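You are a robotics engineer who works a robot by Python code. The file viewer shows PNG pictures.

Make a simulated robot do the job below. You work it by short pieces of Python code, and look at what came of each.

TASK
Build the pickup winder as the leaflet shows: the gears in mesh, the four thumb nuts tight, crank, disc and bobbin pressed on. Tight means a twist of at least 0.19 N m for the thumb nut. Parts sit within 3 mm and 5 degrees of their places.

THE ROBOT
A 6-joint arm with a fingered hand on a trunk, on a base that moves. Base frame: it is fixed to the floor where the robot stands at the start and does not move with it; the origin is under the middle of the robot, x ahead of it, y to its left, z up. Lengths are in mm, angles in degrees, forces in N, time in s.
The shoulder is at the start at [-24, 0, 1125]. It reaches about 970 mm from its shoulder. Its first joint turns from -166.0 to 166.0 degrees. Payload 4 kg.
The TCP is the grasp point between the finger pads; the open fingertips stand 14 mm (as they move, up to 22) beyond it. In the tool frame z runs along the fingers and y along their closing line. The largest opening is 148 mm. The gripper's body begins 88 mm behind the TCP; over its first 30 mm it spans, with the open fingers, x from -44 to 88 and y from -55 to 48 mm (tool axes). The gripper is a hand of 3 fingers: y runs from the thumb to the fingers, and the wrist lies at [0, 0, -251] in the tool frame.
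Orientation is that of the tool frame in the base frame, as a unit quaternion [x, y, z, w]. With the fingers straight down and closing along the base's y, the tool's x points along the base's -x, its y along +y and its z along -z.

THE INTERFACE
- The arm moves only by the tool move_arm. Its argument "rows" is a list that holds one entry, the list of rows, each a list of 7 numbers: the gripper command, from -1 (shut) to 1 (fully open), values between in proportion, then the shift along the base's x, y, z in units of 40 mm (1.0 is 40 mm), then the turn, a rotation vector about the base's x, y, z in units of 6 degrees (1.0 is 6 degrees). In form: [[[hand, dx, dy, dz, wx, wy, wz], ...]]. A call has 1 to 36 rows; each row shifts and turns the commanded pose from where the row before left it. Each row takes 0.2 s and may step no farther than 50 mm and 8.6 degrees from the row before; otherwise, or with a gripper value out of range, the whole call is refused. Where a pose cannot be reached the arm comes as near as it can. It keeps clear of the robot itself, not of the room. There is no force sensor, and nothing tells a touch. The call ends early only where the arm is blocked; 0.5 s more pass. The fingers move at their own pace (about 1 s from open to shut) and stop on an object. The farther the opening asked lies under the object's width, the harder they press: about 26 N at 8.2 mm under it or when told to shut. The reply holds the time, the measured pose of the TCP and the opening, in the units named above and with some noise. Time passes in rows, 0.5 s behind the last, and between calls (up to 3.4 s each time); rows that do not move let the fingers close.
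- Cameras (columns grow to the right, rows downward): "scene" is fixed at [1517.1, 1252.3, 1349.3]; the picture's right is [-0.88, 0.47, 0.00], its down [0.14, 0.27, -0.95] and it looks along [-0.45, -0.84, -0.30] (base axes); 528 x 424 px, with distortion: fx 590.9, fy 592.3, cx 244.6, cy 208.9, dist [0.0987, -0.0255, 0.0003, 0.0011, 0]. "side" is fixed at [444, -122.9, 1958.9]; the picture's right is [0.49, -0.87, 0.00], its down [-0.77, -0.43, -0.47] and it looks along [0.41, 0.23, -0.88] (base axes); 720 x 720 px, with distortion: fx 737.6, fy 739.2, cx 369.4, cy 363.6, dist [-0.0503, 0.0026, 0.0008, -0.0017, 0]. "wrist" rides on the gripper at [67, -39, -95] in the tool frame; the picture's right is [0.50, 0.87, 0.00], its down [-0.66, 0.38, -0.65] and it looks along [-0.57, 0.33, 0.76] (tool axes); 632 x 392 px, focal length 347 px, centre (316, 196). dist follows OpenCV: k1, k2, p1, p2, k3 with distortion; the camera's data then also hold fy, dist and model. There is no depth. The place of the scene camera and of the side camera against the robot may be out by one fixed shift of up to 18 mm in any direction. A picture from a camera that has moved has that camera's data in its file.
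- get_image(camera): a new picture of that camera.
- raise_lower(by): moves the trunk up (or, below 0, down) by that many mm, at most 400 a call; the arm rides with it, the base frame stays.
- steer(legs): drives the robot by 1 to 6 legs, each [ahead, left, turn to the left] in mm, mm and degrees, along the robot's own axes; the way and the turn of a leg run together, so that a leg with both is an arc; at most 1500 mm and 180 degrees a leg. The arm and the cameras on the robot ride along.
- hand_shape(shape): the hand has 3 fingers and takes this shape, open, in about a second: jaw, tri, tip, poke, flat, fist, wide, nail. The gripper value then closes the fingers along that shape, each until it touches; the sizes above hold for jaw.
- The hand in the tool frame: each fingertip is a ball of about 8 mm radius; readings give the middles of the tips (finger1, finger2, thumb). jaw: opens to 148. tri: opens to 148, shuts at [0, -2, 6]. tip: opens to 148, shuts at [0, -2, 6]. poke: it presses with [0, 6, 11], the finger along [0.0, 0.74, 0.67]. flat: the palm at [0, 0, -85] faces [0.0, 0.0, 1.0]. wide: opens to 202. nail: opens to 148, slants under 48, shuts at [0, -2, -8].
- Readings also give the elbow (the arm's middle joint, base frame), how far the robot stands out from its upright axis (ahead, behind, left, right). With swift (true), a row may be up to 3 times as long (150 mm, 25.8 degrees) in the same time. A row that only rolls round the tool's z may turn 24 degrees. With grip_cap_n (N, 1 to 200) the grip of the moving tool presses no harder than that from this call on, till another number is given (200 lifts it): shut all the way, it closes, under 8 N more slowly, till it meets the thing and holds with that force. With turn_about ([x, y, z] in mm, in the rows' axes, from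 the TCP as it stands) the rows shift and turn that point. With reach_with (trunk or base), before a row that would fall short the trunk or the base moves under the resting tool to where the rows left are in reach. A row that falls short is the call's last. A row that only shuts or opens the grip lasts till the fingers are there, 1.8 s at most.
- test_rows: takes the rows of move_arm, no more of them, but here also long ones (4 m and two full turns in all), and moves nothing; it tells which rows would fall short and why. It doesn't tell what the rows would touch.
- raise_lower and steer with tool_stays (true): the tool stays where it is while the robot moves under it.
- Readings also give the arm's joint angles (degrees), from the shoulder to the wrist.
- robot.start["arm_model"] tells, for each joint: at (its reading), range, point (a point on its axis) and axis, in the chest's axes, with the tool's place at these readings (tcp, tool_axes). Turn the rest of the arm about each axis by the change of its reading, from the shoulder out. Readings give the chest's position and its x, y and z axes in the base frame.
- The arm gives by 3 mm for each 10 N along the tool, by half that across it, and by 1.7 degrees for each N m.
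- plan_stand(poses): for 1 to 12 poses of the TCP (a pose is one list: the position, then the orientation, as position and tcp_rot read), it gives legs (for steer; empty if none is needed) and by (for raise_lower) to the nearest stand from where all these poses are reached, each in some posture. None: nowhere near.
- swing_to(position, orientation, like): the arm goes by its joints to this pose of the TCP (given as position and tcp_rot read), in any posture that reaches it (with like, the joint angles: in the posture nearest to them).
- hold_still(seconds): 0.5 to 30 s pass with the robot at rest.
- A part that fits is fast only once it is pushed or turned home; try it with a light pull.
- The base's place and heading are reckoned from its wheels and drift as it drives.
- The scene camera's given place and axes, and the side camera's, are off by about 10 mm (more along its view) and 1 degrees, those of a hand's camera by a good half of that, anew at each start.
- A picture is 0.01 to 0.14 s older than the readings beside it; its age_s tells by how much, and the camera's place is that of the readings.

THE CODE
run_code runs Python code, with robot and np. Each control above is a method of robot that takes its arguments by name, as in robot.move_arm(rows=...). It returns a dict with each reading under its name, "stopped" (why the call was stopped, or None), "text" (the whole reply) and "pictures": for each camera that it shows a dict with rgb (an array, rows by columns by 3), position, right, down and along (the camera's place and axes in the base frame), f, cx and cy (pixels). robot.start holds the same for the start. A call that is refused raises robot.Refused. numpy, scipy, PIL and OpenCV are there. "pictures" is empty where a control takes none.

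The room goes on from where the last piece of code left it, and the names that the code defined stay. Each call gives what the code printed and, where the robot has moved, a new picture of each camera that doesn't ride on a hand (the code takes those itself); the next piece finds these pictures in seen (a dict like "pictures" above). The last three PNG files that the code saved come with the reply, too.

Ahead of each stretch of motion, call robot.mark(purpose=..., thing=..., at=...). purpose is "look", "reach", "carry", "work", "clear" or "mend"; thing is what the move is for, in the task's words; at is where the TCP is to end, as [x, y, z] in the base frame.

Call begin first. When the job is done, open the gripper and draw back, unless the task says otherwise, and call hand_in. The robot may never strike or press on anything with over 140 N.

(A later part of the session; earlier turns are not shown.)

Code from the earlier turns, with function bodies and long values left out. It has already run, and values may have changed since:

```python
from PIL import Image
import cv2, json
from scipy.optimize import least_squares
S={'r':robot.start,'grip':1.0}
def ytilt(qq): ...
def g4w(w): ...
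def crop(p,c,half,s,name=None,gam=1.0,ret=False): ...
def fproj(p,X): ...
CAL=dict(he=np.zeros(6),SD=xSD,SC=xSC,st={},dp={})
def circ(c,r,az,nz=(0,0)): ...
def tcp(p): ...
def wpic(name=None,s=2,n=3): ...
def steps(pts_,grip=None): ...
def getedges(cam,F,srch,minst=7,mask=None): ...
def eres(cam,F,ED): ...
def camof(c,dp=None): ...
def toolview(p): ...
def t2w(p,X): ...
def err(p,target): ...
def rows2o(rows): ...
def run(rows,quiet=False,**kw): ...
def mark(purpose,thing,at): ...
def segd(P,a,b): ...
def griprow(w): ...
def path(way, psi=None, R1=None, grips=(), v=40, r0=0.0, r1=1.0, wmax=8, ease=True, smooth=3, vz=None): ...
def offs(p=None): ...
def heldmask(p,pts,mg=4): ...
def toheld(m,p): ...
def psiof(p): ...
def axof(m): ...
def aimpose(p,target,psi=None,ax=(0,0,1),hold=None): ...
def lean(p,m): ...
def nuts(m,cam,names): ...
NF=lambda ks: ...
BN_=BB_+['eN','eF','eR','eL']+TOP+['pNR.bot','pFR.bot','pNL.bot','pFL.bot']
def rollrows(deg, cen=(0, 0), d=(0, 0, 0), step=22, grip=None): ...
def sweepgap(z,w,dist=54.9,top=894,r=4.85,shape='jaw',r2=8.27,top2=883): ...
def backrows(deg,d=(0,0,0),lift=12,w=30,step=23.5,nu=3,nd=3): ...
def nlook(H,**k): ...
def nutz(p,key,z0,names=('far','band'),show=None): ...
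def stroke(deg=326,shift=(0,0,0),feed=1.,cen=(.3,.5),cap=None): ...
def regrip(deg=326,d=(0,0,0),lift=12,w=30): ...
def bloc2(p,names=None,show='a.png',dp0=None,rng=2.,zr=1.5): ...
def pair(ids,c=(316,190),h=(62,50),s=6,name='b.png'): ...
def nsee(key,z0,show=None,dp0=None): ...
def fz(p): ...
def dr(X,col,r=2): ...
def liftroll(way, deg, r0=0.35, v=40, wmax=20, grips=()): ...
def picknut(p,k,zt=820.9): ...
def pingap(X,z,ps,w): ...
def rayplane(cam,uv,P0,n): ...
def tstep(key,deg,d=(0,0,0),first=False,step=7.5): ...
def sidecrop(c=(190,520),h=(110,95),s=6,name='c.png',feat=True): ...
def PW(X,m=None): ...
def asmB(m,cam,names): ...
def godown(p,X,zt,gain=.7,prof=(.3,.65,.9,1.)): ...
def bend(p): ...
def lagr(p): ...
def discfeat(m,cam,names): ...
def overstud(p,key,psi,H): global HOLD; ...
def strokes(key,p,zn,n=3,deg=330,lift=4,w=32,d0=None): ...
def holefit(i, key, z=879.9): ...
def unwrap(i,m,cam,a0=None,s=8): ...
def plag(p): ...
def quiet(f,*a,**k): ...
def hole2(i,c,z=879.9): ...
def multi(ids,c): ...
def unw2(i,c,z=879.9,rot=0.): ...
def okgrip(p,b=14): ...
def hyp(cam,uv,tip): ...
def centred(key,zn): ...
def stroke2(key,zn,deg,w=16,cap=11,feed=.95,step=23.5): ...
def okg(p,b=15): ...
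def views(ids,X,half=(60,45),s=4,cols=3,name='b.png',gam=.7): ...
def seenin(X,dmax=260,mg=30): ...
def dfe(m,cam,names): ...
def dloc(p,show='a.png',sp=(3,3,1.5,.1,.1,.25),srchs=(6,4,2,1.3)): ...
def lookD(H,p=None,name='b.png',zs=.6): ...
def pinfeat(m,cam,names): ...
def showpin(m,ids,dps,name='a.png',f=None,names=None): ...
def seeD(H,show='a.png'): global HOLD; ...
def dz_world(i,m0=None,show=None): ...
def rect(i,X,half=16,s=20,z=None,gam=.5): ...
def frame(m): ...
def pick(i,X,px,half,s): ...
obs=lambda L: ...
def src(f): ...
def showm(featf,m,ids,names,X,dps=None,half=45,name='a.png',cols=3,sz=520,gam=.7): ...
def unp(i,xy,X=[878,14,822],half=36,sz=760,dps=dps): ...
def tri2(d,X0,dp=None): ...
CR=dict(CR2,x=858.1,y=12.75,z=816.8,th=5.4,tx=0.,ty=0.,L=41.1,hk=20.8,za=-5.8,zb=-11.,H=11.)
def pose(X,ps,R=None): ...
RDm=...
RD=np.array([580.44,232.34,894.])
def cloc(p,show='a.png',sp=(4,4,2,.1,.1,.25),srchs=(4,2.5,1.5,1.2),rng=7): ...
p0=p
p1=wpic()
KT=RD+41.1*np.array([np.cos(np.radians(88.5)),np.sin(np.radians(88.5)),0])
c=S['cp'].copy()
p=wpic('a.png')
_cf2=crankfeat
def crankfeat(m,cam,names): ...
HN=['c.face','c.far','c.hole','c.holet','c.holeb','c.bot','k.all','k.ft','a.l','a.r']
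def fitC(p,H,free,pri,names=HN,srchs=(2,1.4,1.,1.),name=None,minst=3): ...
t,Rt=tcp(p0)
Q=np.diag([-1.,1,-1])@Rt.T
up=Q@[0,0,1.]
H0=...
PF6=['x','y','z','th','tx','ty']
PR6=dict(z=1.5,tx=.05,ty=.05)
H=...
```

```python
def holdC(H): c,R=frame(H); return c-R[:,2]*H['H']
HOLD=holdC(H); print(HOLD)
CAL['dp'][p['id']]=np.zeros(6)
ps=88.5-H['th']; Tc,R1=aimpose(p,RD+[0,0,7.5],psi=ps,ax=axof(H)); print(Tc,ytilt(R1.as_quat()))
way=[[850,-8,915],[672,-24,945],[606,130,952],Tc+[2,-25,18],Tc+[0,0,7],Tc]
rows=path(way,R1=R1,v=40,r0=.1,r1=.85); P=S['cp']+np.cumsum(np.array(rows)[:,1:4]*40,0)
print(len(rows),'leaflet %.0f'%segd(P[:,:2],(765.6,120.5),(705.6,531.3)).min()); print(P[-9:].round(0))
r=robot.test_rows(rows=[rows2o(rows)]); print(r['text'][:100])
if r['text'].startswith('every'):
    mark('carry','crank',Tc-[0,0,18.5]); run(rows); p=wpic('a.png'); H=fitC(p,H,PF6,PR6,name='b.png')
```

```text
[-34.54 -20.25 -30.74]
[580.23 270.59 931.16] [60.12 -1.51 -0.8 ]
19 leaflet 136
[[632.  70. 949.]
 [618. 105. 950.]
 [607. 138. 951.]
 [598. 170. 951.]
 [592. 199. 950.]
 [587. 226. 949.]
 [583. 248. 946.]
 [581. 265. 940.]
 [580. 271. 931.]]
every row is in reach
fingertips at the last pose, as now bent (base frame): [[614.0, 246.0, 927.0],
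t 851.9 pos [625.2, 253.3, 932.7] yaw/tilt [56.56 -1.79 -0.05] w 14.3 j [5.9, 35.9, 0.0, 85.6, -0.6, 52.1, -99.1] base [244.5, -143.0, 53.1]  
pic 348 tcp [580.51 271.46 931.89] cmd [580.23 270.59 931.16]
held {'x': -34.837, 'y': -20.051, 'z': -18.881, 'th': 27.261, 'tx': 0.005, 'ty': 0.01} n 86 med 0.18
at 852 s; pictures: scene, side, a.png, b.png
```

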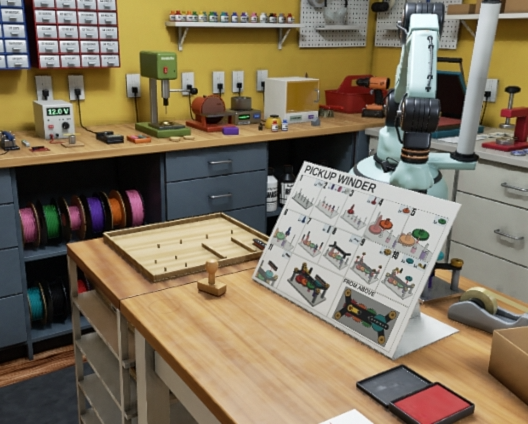

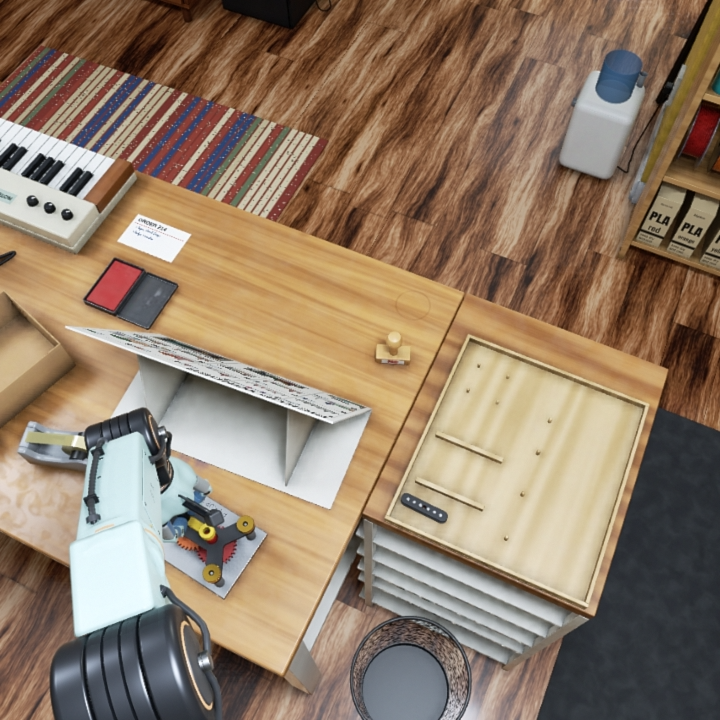

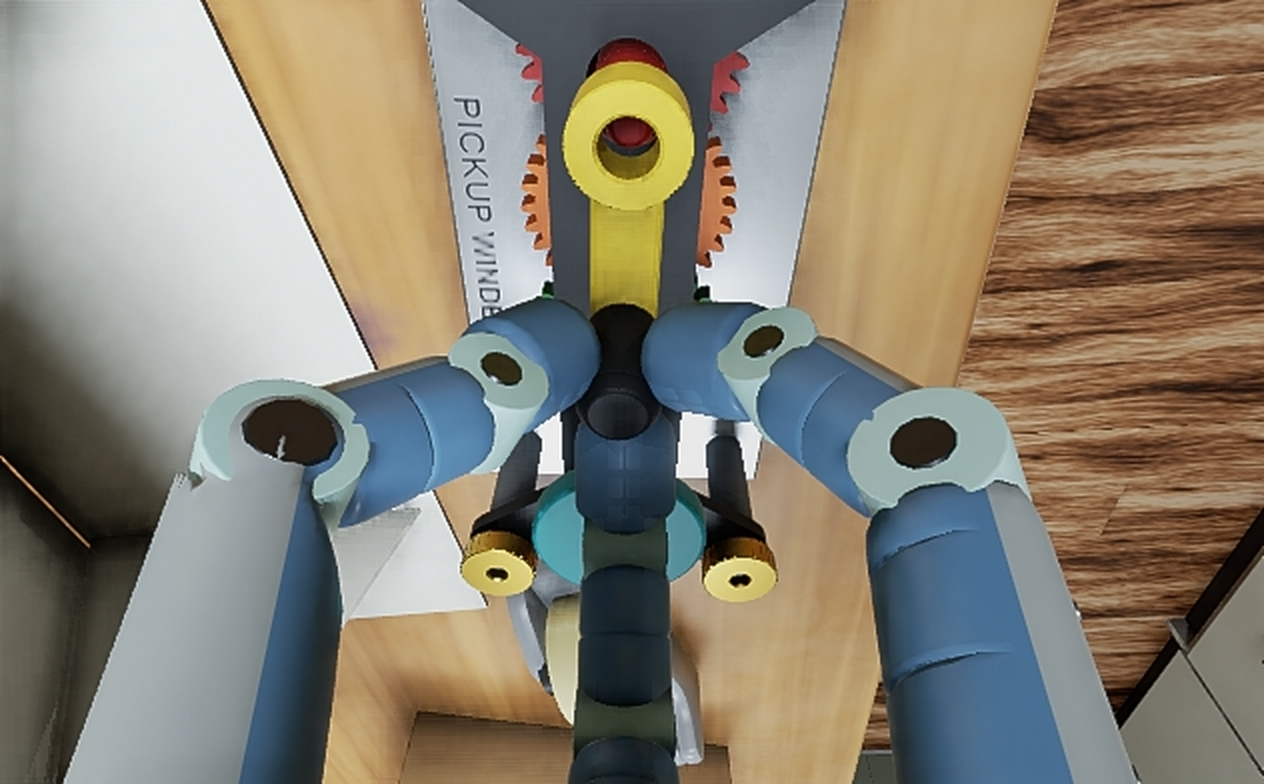

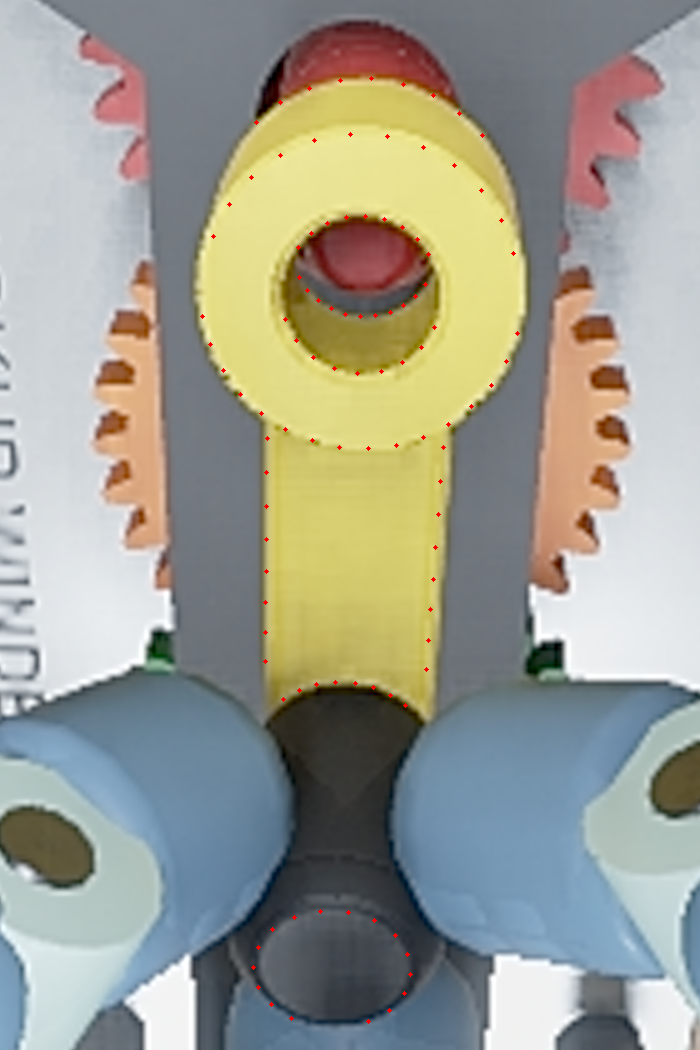

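```python
def crankpts(H):
    c,R=frame(H); a=np.radians(np.arange(0,360,15)); P=[np.c_[o+r*np.cos(a),r*np.sin(a),np.full(len(a),z)] for o,r,z in[(0,H['r']+.4,0),(0,H['r']+.4,-H['H']),(H['L'],8,H['za']),(H['L'],8,H['hk'])]]
    return c+np.vstack(P)@R.T
BNc=[n for n in BN_ if n not in('red.top','red.topfar','red.pin')]
def lookC(p,dp0=None,rng=2.5,fit=True):
    global H,HOLD
    if fit: H=fitC(p,H,PF6,PR6); HOLD=holdC(H)
    heldmask(p,crankpts(H),mg=2); bloc2(p,names=BNc,dp0=dp0,rng=rng,show='a.png'); err(p,RD); print('off',offs(p),'lean',lean(p,H),'crank az %.1f'%(psiof(p)+H['th']))
    im,M=crop(p,(314,60),(50,50),10,gam=.7,ret=True); im=im.copy(); cam=camof(p['id'])
    for X,_ in pinfeat(RDm,cam,['p.top']).values():
        for a in fproj(cam,X)@M[:,:2].T+M[:,2]: cv2.circle(im,(int(round(a[0])),int(round(a[1]))),3,(0,255,255),-1)
    for a in fproj(cam,circ(RD-[0,0,RDm['ch']],RDm['rp'],np.arange(0,360,12.)))@M[:,:2].T+M[:,2]: cv2.circle(im,(int(round(a[0])),int(round(a[1]))),3,(0,0,255),-1)
    Image.fromarray(im).save('b.png')
lookC(p,dp0=np.zeros(6),rng=4)
```

```text
held {'x': -34.852, 'y': -20.057, 'z': -18.827, 'th': 27.276, 'tx': 0.004, 'ty': 0.009} n 87 med 0.19
348 n 187 med 0.19 dp [-0.57 -0.83  0.86 -0.11  0.05 -0.09]
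tcp [580.05 270.39 932.58] to go [  0.41   3.   -10.01]
off [-0.18 -0.2   1.42] lean [0.2  1.35] crank az 87.3
at 852 s; pictures: a.png, b.png
```

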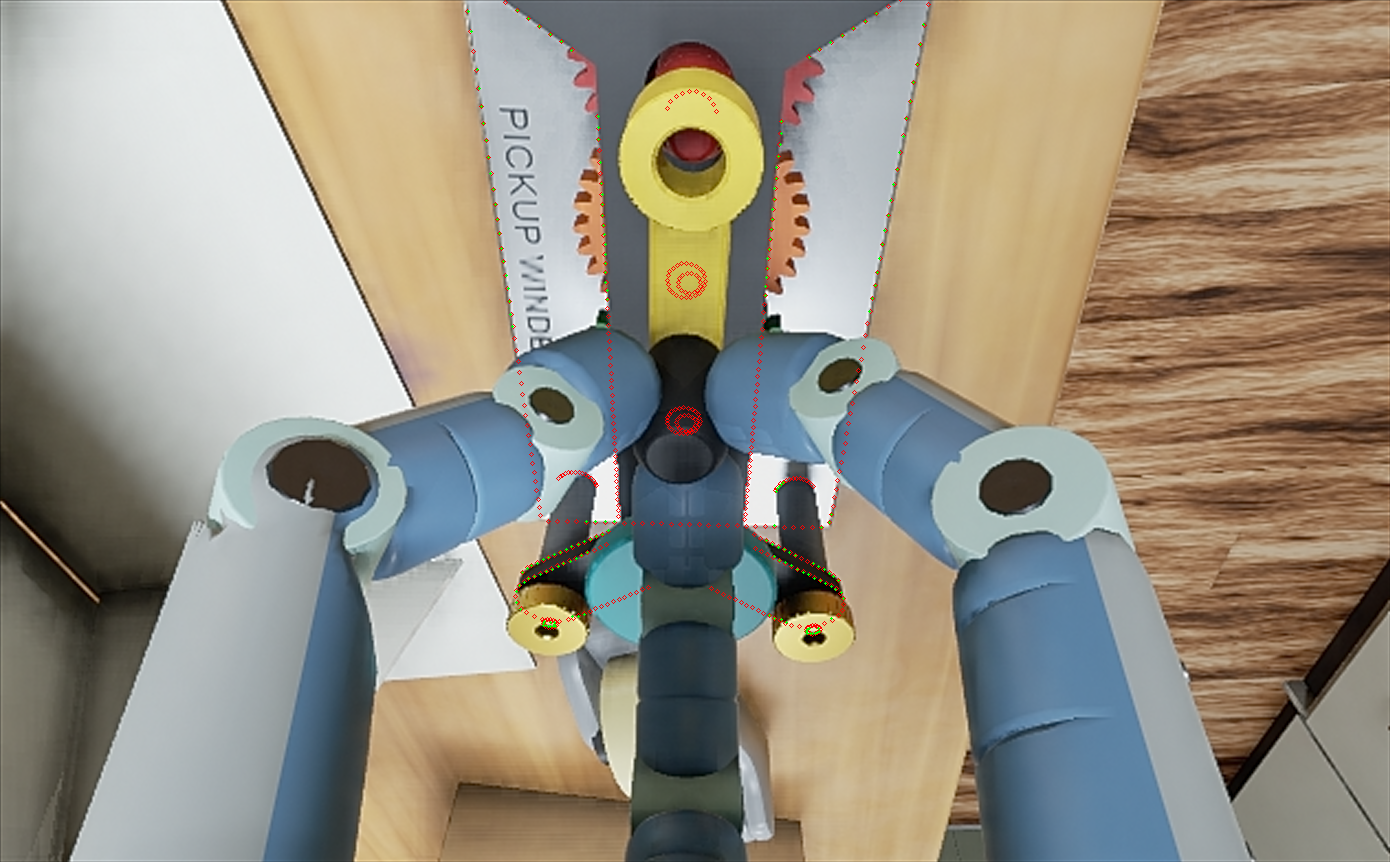

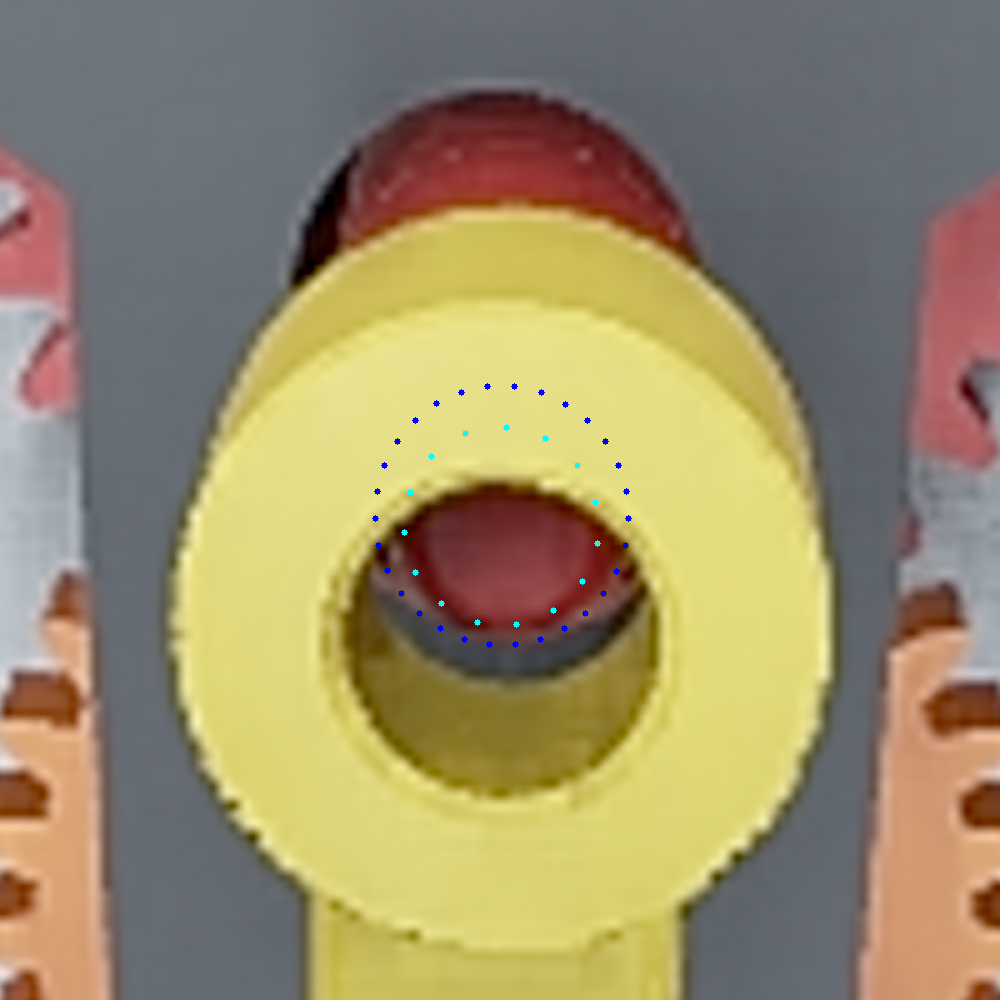

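```python
Tc,R1=aimpose(p,RD+[0,0,2.8],psi=88.5-H['th'],ax=axof(H)); d=Tc-S['cp']; print(d); Tc=S['cp']+d*[.85,.85,1]
rows=path([Tc],R1=R1,v=4,wmax=1); print(len(rows)); run(rows); p=wpic(); lookC(p)
```

```text
[-0.53  2.3  -6.25]
3
t 852.9 pos [624.2, 254.5, 926.2] yaw/tilt [57.9  -0.33 -0.58] w 14.3 j [6.0, 35.7, 0.0, 87.1, 0.2, 49.6, -101.0] base [244.5, -143.0, 53.1]  
pic 349 tcp [579.47 272.5  926.1 ] cmd [579.78 272.55 924.91]
held {'x': -34.828, 'y': -20.215, 'z': -18.846, 'th': 27.565, 'tx': 0.005, 'ty': 0.011} n 85 med 0.17
349 n 183 med 0.21 dp [-0.4  -1.14  1.01 -0.17  0.05 -0.13]
tcp [579.26 271.04 926.86] to go [-0.03  1.74 -3.37]
off [-0.52 -1.5   1.95] lean [-0.06  0.01] crank az 88.9
at 853 s; pictures: scene, side, a.png, b.png
```

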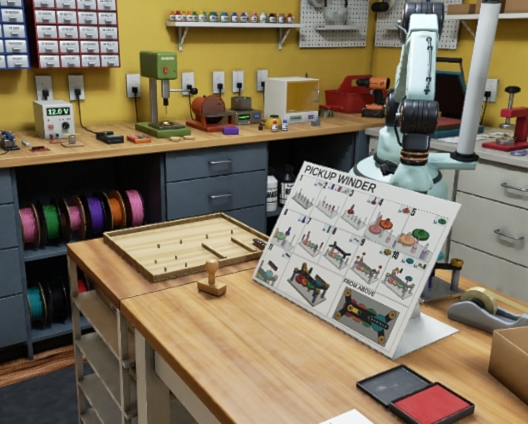

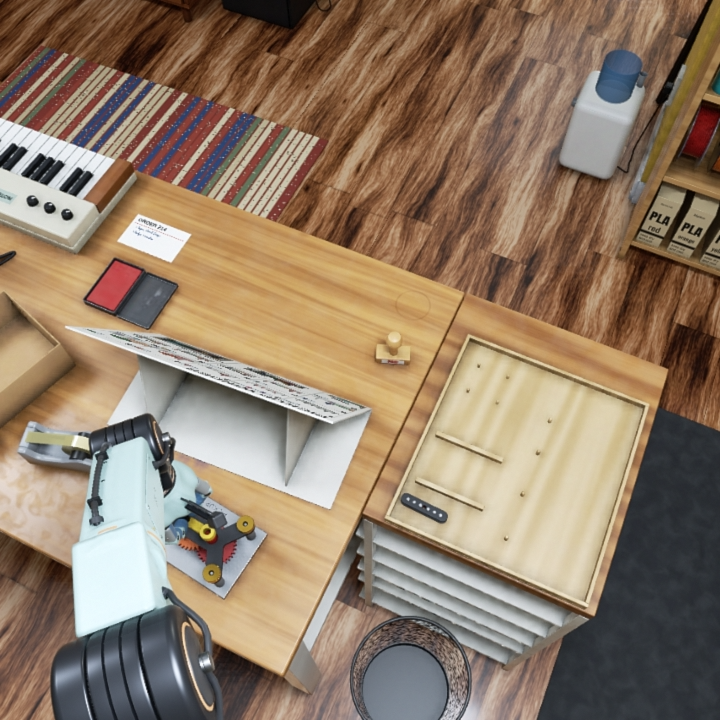

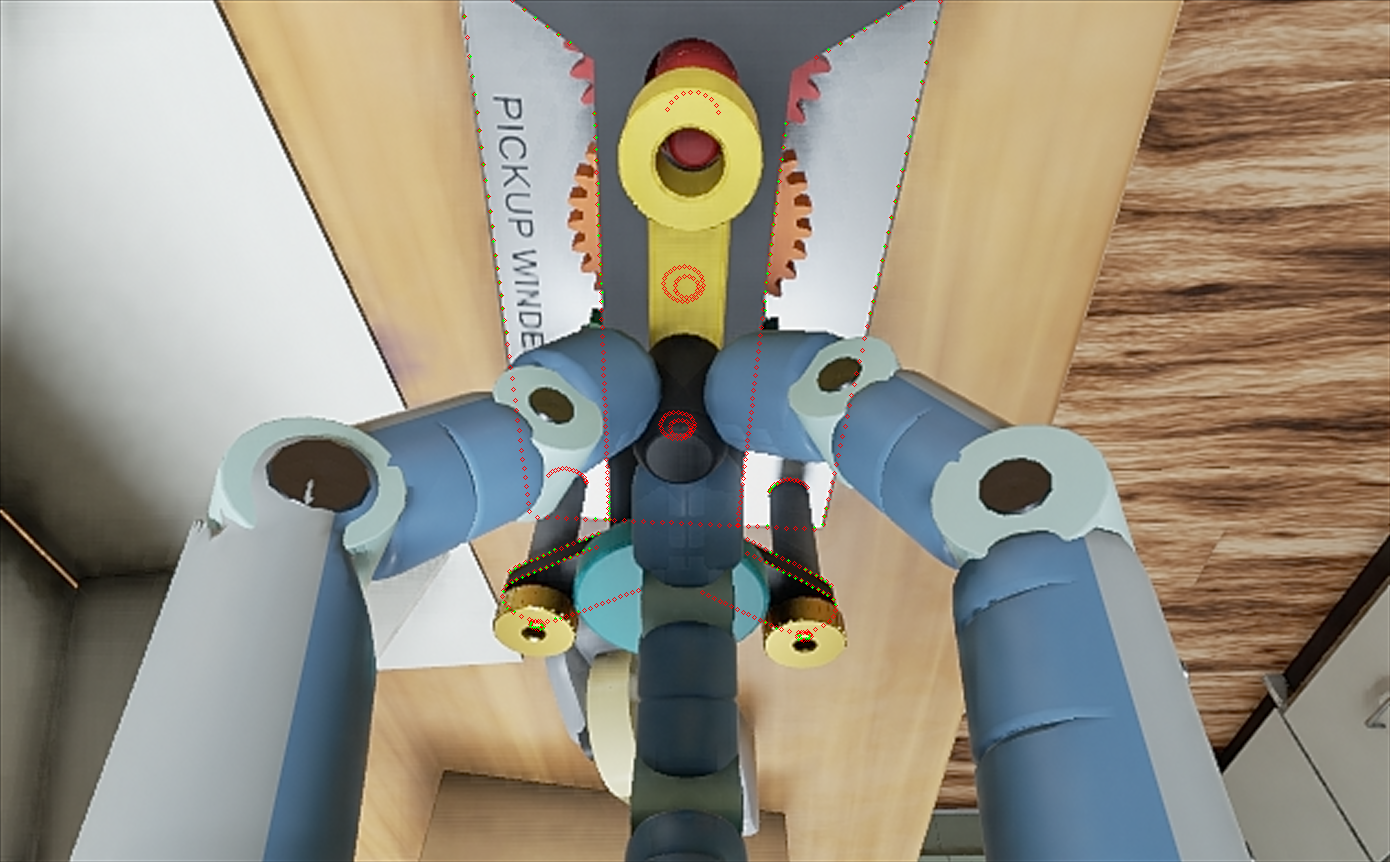

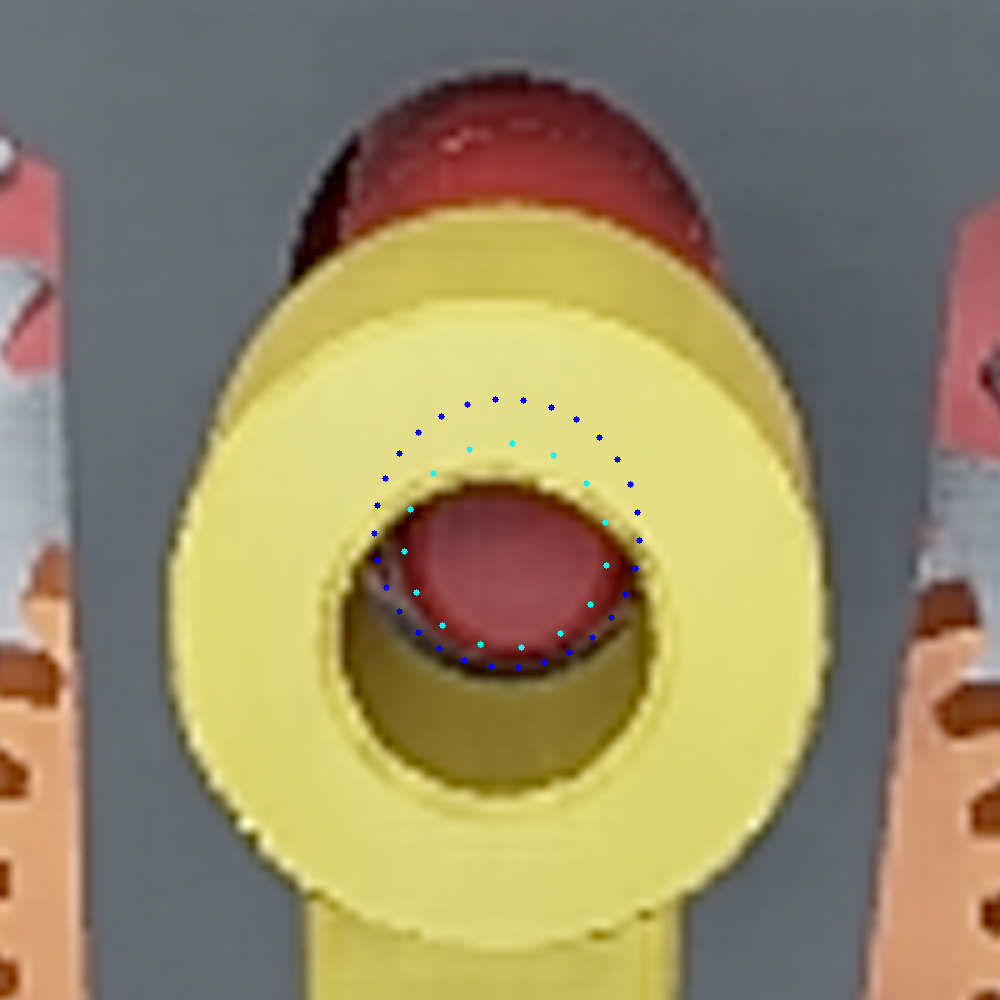

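```python
run(steps([S['cp']+[-.15,1.1,-.8],S['cp']+[-.2,1.4,-2.3]])); p=wpic(); lookC(p)
```

```text
t 853.7 pos [626.4, 254.6, 923.1] yaw/tilt [57.9  -0.33 -0.58] w 14.3 j [6.0, 36.1, 0.0, 86.8, 0.2, 49.5, -101.0] base [244.5, -143.0, 53.1]  
pic 350 tcp [580.82 273.48 923.56] cmd [579.58 273.95 922.61]
held {'x': -34.834, 'y': -20.196, 'z': -18.851, 'th': 27.525, 'tx': 0.005, 'ty': 0.011} n 85 med 0.16
350 n 192 med 0.23 dp [-0.84 -1.09  1.11 -0.17  0.06 -0.09]
tcp [580.1  272.05 924.42] to go [-0.83  0.72 -0.91]
off [ 0.52 -1.9   1.81] lean [-0.08  0.01] crank az 88.8
at 854 s; pictures: scene, side, a.png, b.png
```

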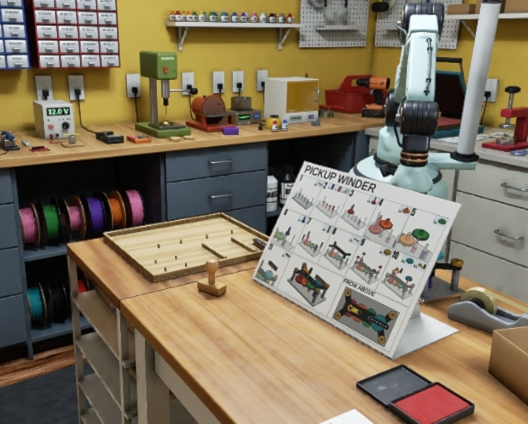

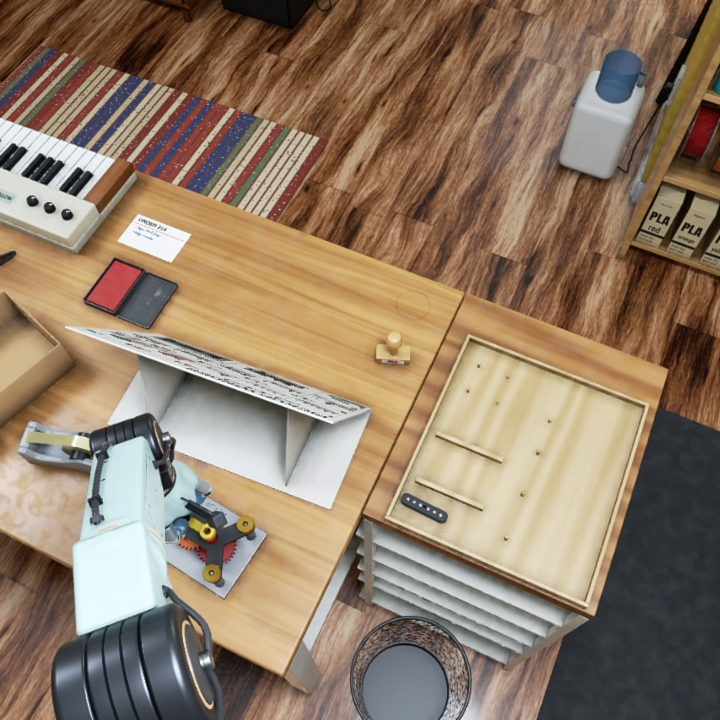

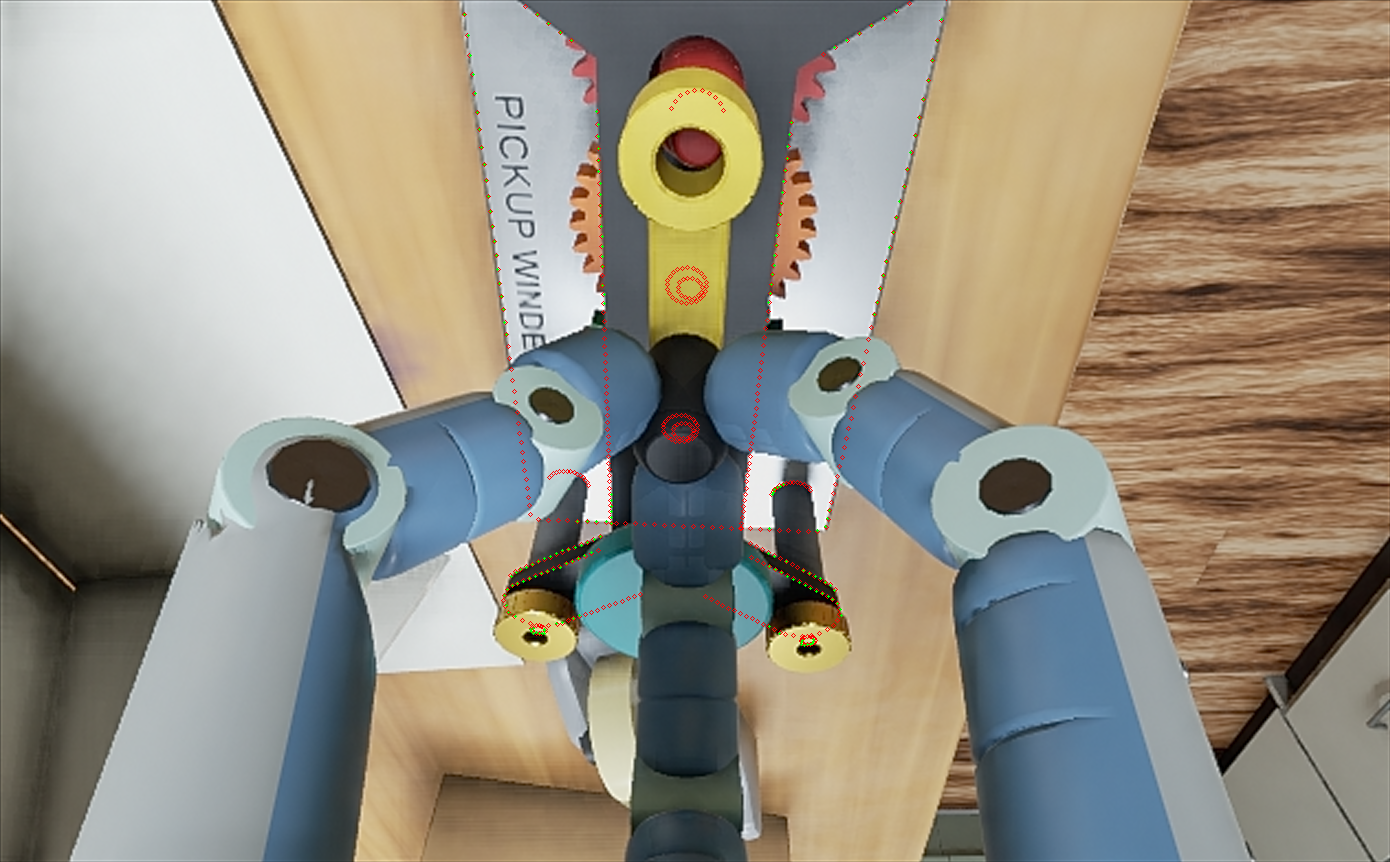

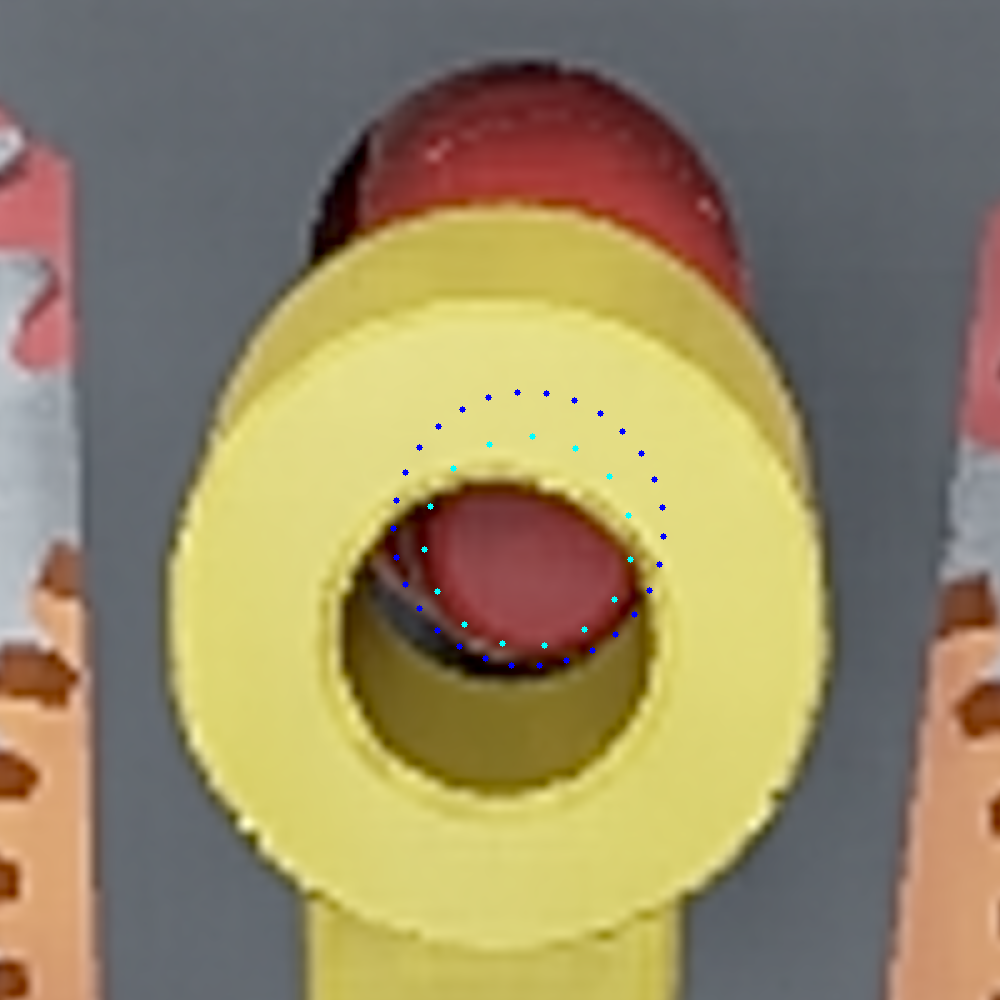

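```python
c=S['cp']+[-.75,.5,0]
run(steps([c-[0,0,.5],c-[0,0,1.4],c-[0,0,2.4],c-[0,0,3.5],c-[0,0,4.8]])); p=wpic(); lookC(p)
```

```text
t 855.1 pos [623.8, 255.4, 919.6] yaw/tilt [57.9  -0.44 -0.63] w 14.3 j [5.9, 36.5, 0.0, 87.0, 0.2, 48.9, -100.8] base [244.5, -143.0, 53.1]  
pic 351 tcp [579.19 274.03 918.85] cmd [578.83 274.45 917.81]
held {'x': -34.82, 'y': -20.283, 'z': -18.838, 'th': 27.657, 'tx': 0.005, 'ty': 0.012} n 80 med 0.17
351 n 191 med 0.22 dp [-0.55 -0.91  0.66 -0.17  0.04 -0.11]
tcp [578.79 272.8  919.26] to go [ 0.42 -0.    4.22]
off [-0.04 -1.65  1.45] lean [ 0.02 -0.02] crank az 89.0
at 855 s; pictures: scene, side, a.png, b.png
```

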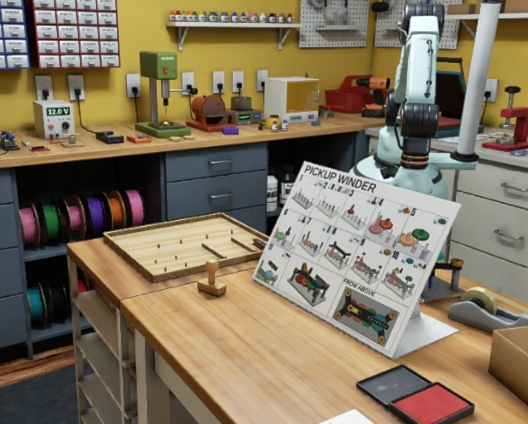

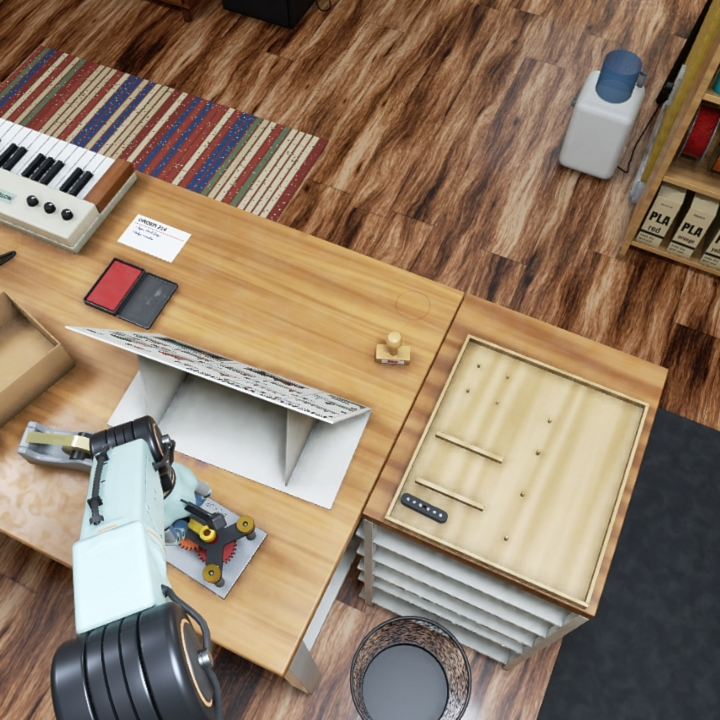

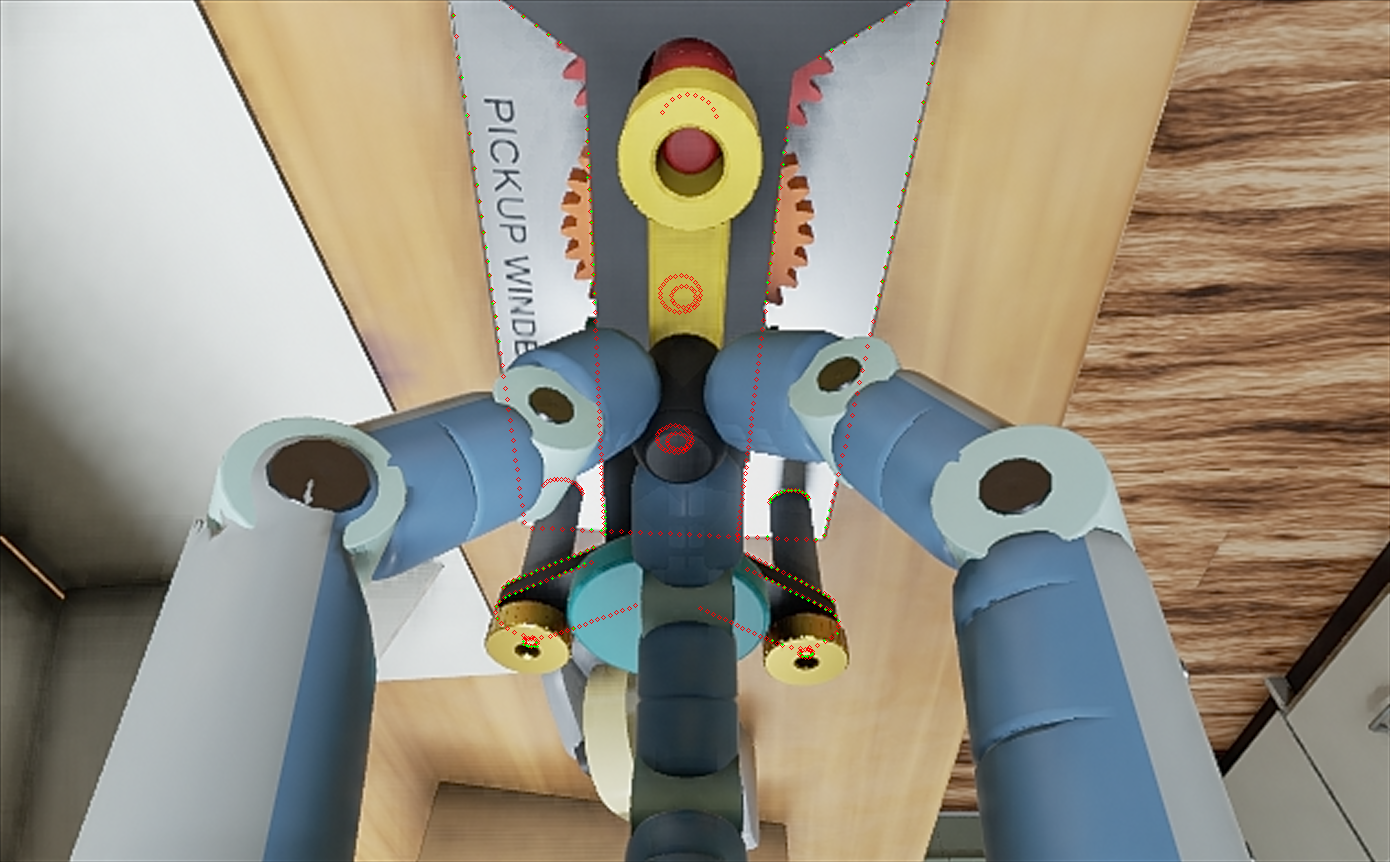

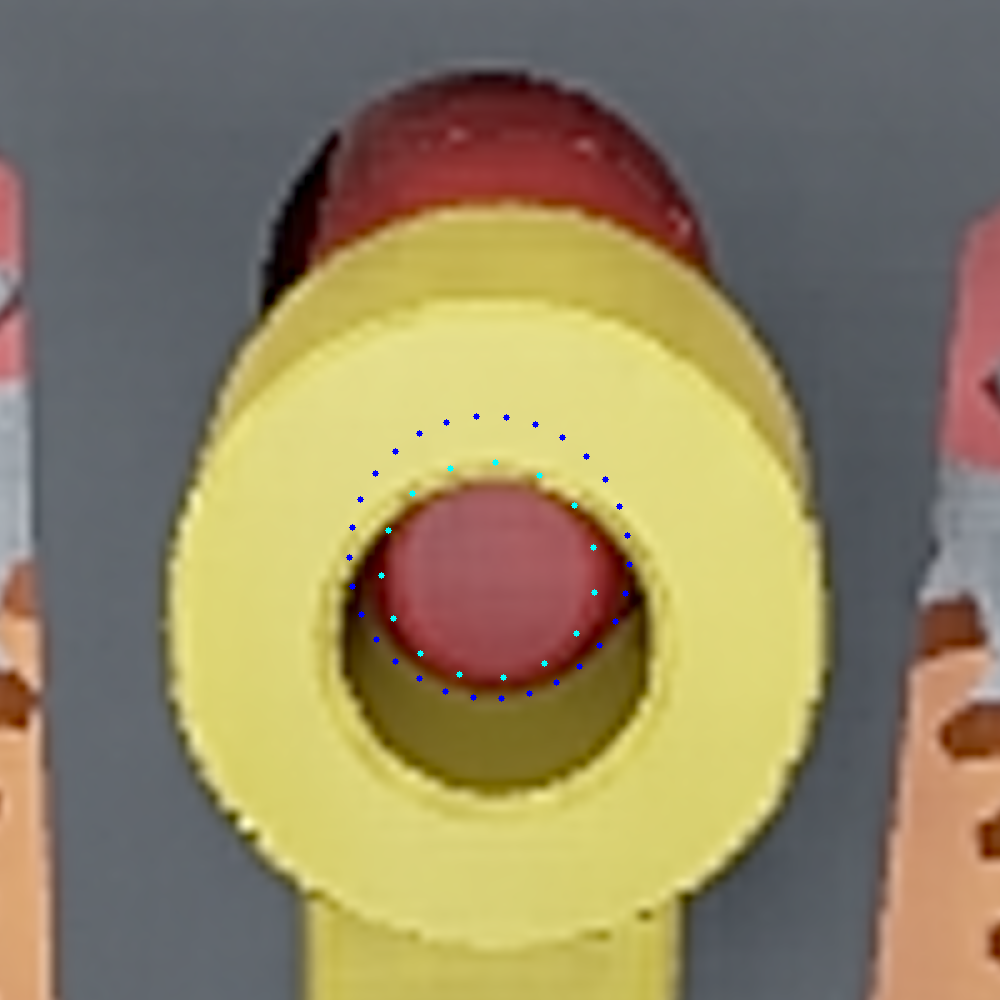

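```python
c=S['cp']+[.1,0,0]
run(steps([c-[0,0,1.4],c-[0,0,2.9],c-[0,0,4.3]])); p=wpic(); lookC(p)
```

```text
t 855.9 pos [625.1, 255.9, 914.8] yaw/tilt [57.9  -0.33 -0.58] w 14.3 j [5.9, 37.0, 0.0, 87.0, 0.2, 48.5, -100.9] base [244.5, -143.0, 53.1]  
pic 352 tcp [579.31 273.82 914.14] cmd [578.93 274.45 913.51]
held {'x': -34.864, 'y': -20.266, 'z': -18.75, 'th': 27.613, 'tx': 0.004, 'ty': 0.01} n 79 med 0.18
352 n 193 med 0.18 dp [-0.38 -0.44  0.99 -0.21  0.   -0.09]
tcp [579.12 272.99 914.82] to go [ 0.13 -0.13  8.56]
off [ 0.19 -1.45  1.31] lean [-0.05  0.11] crank az 88.9
at 856 s; pictures: scene, side, a.png, b.png
```

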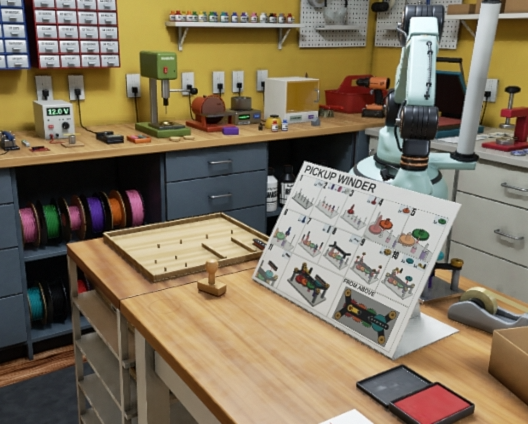

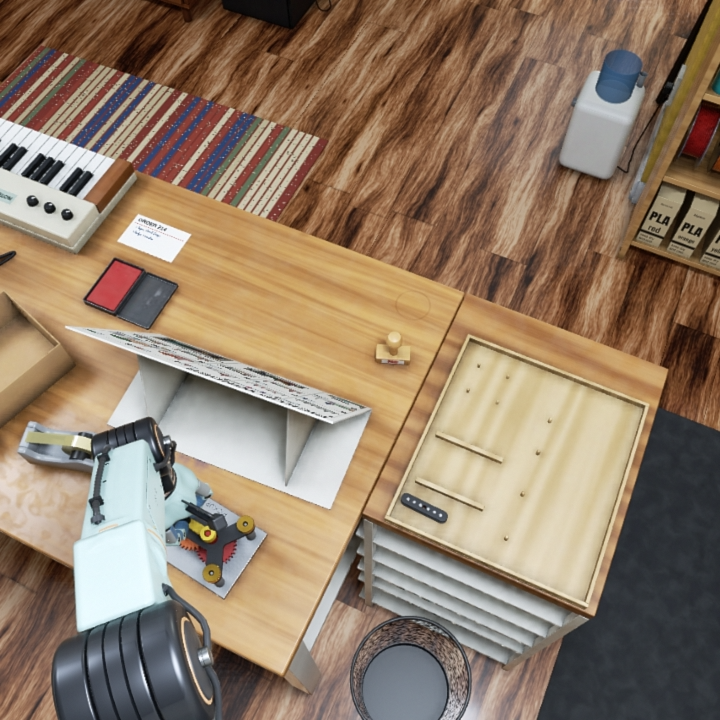

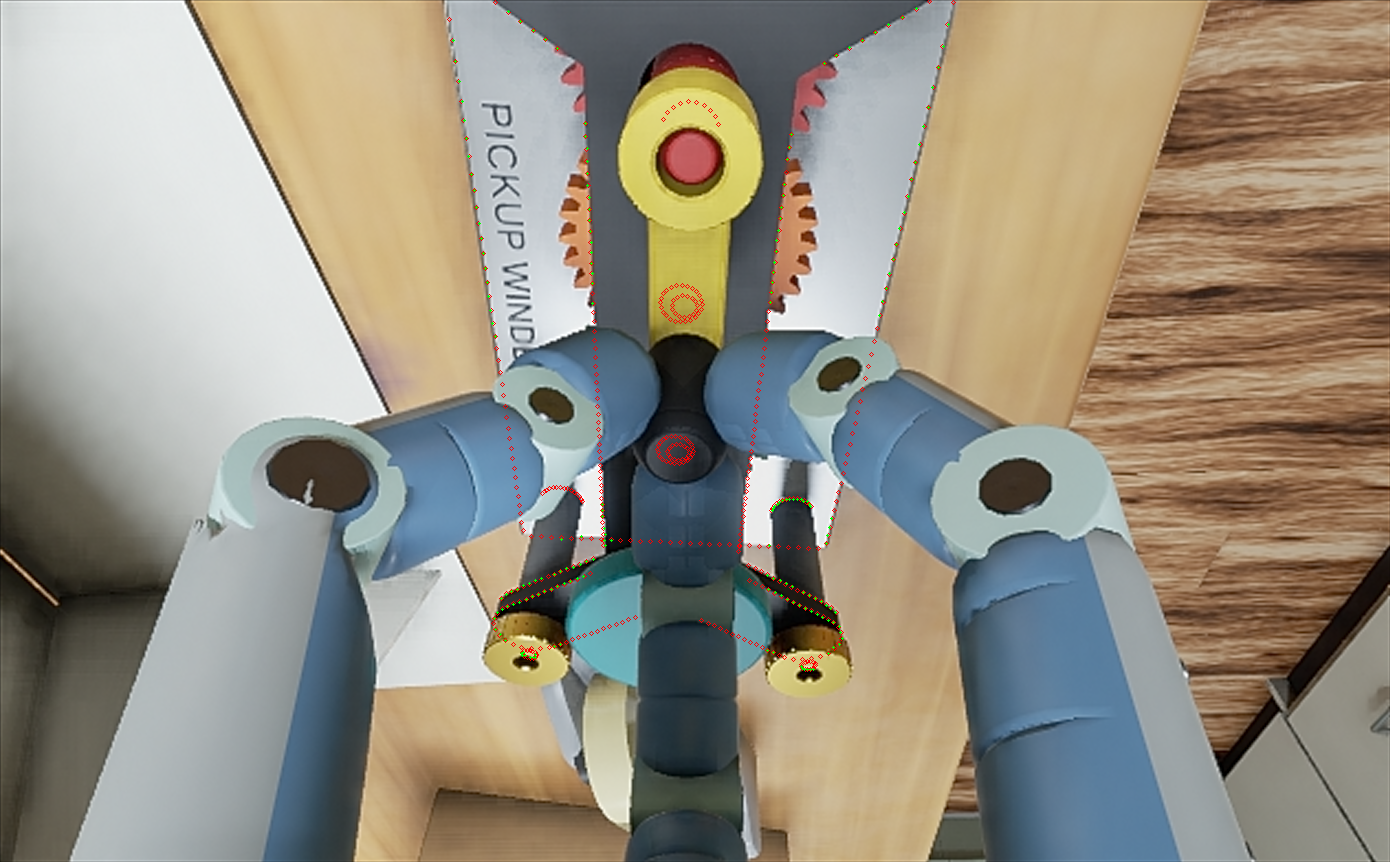

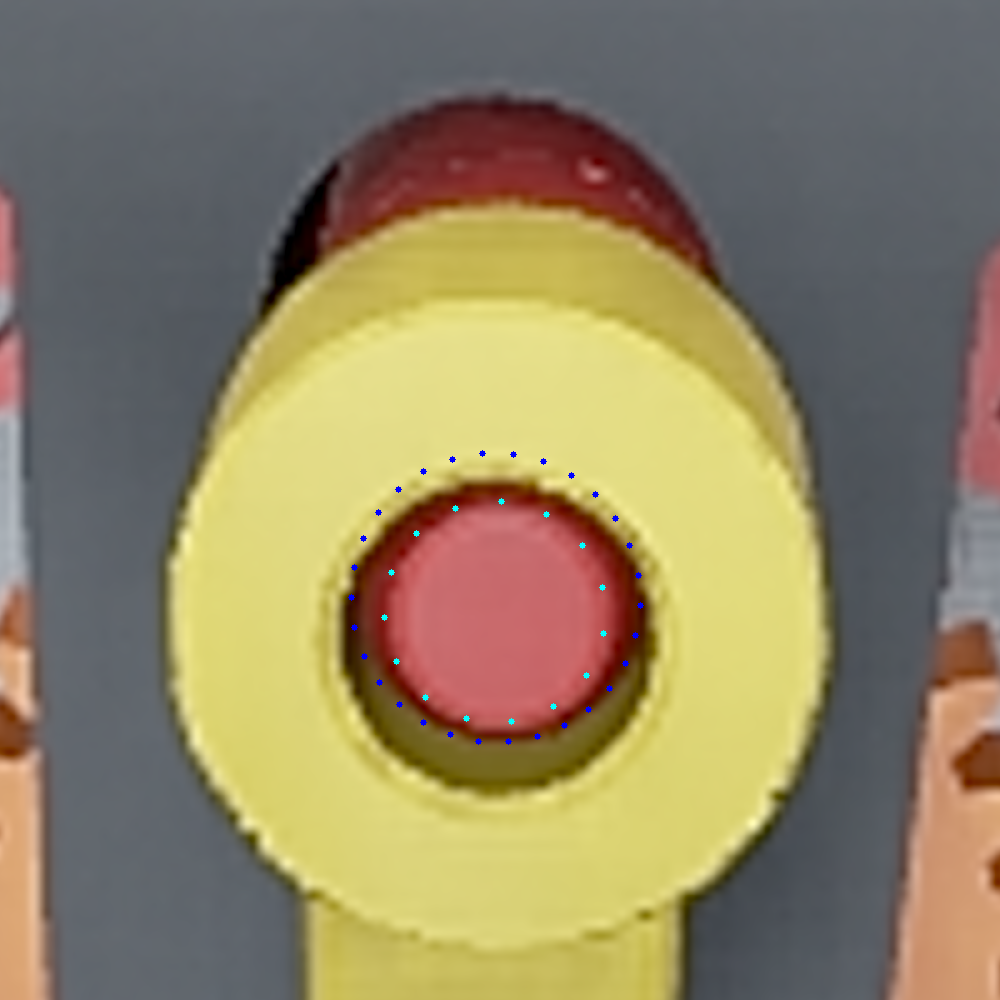

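```python
c=S['cp'].copy()
run(steps([c-[0,0,1.4]])); p=wpic(); lookC(p)
```

```text
t 856.6 pos [624.3, 256.0, 913.4] yaw/tilt [57.9  -0.44 -0.63] w 14.3 j [5.8, 37.1, 0.0, 87.0, 0.1, 48.3, -100.7] base [244.5, -143.0, 53.1]  
pic 353 tcp [579.11 274.73 912.88] cmd [578.93 274.45 912.11]
held {'x': -34.846, 'y': -20.876, 'z': -17.895, 'th': 28.519, 'tx': -0.014, 'ty': 0.005} n 72 med 0.15
353 n 194 med 0.21 dp [-1.   -1.03  0.81 -0.19  0.05 -0.14]
tcp [578.3  273.33 913.41] to go [0.44 0.   9.09]
off [-0.62 -1.12  1.3 ] lean [0.16 1.13] crank az 89.8
at 857 s; pictures: scene, side, a.png, b.png
```

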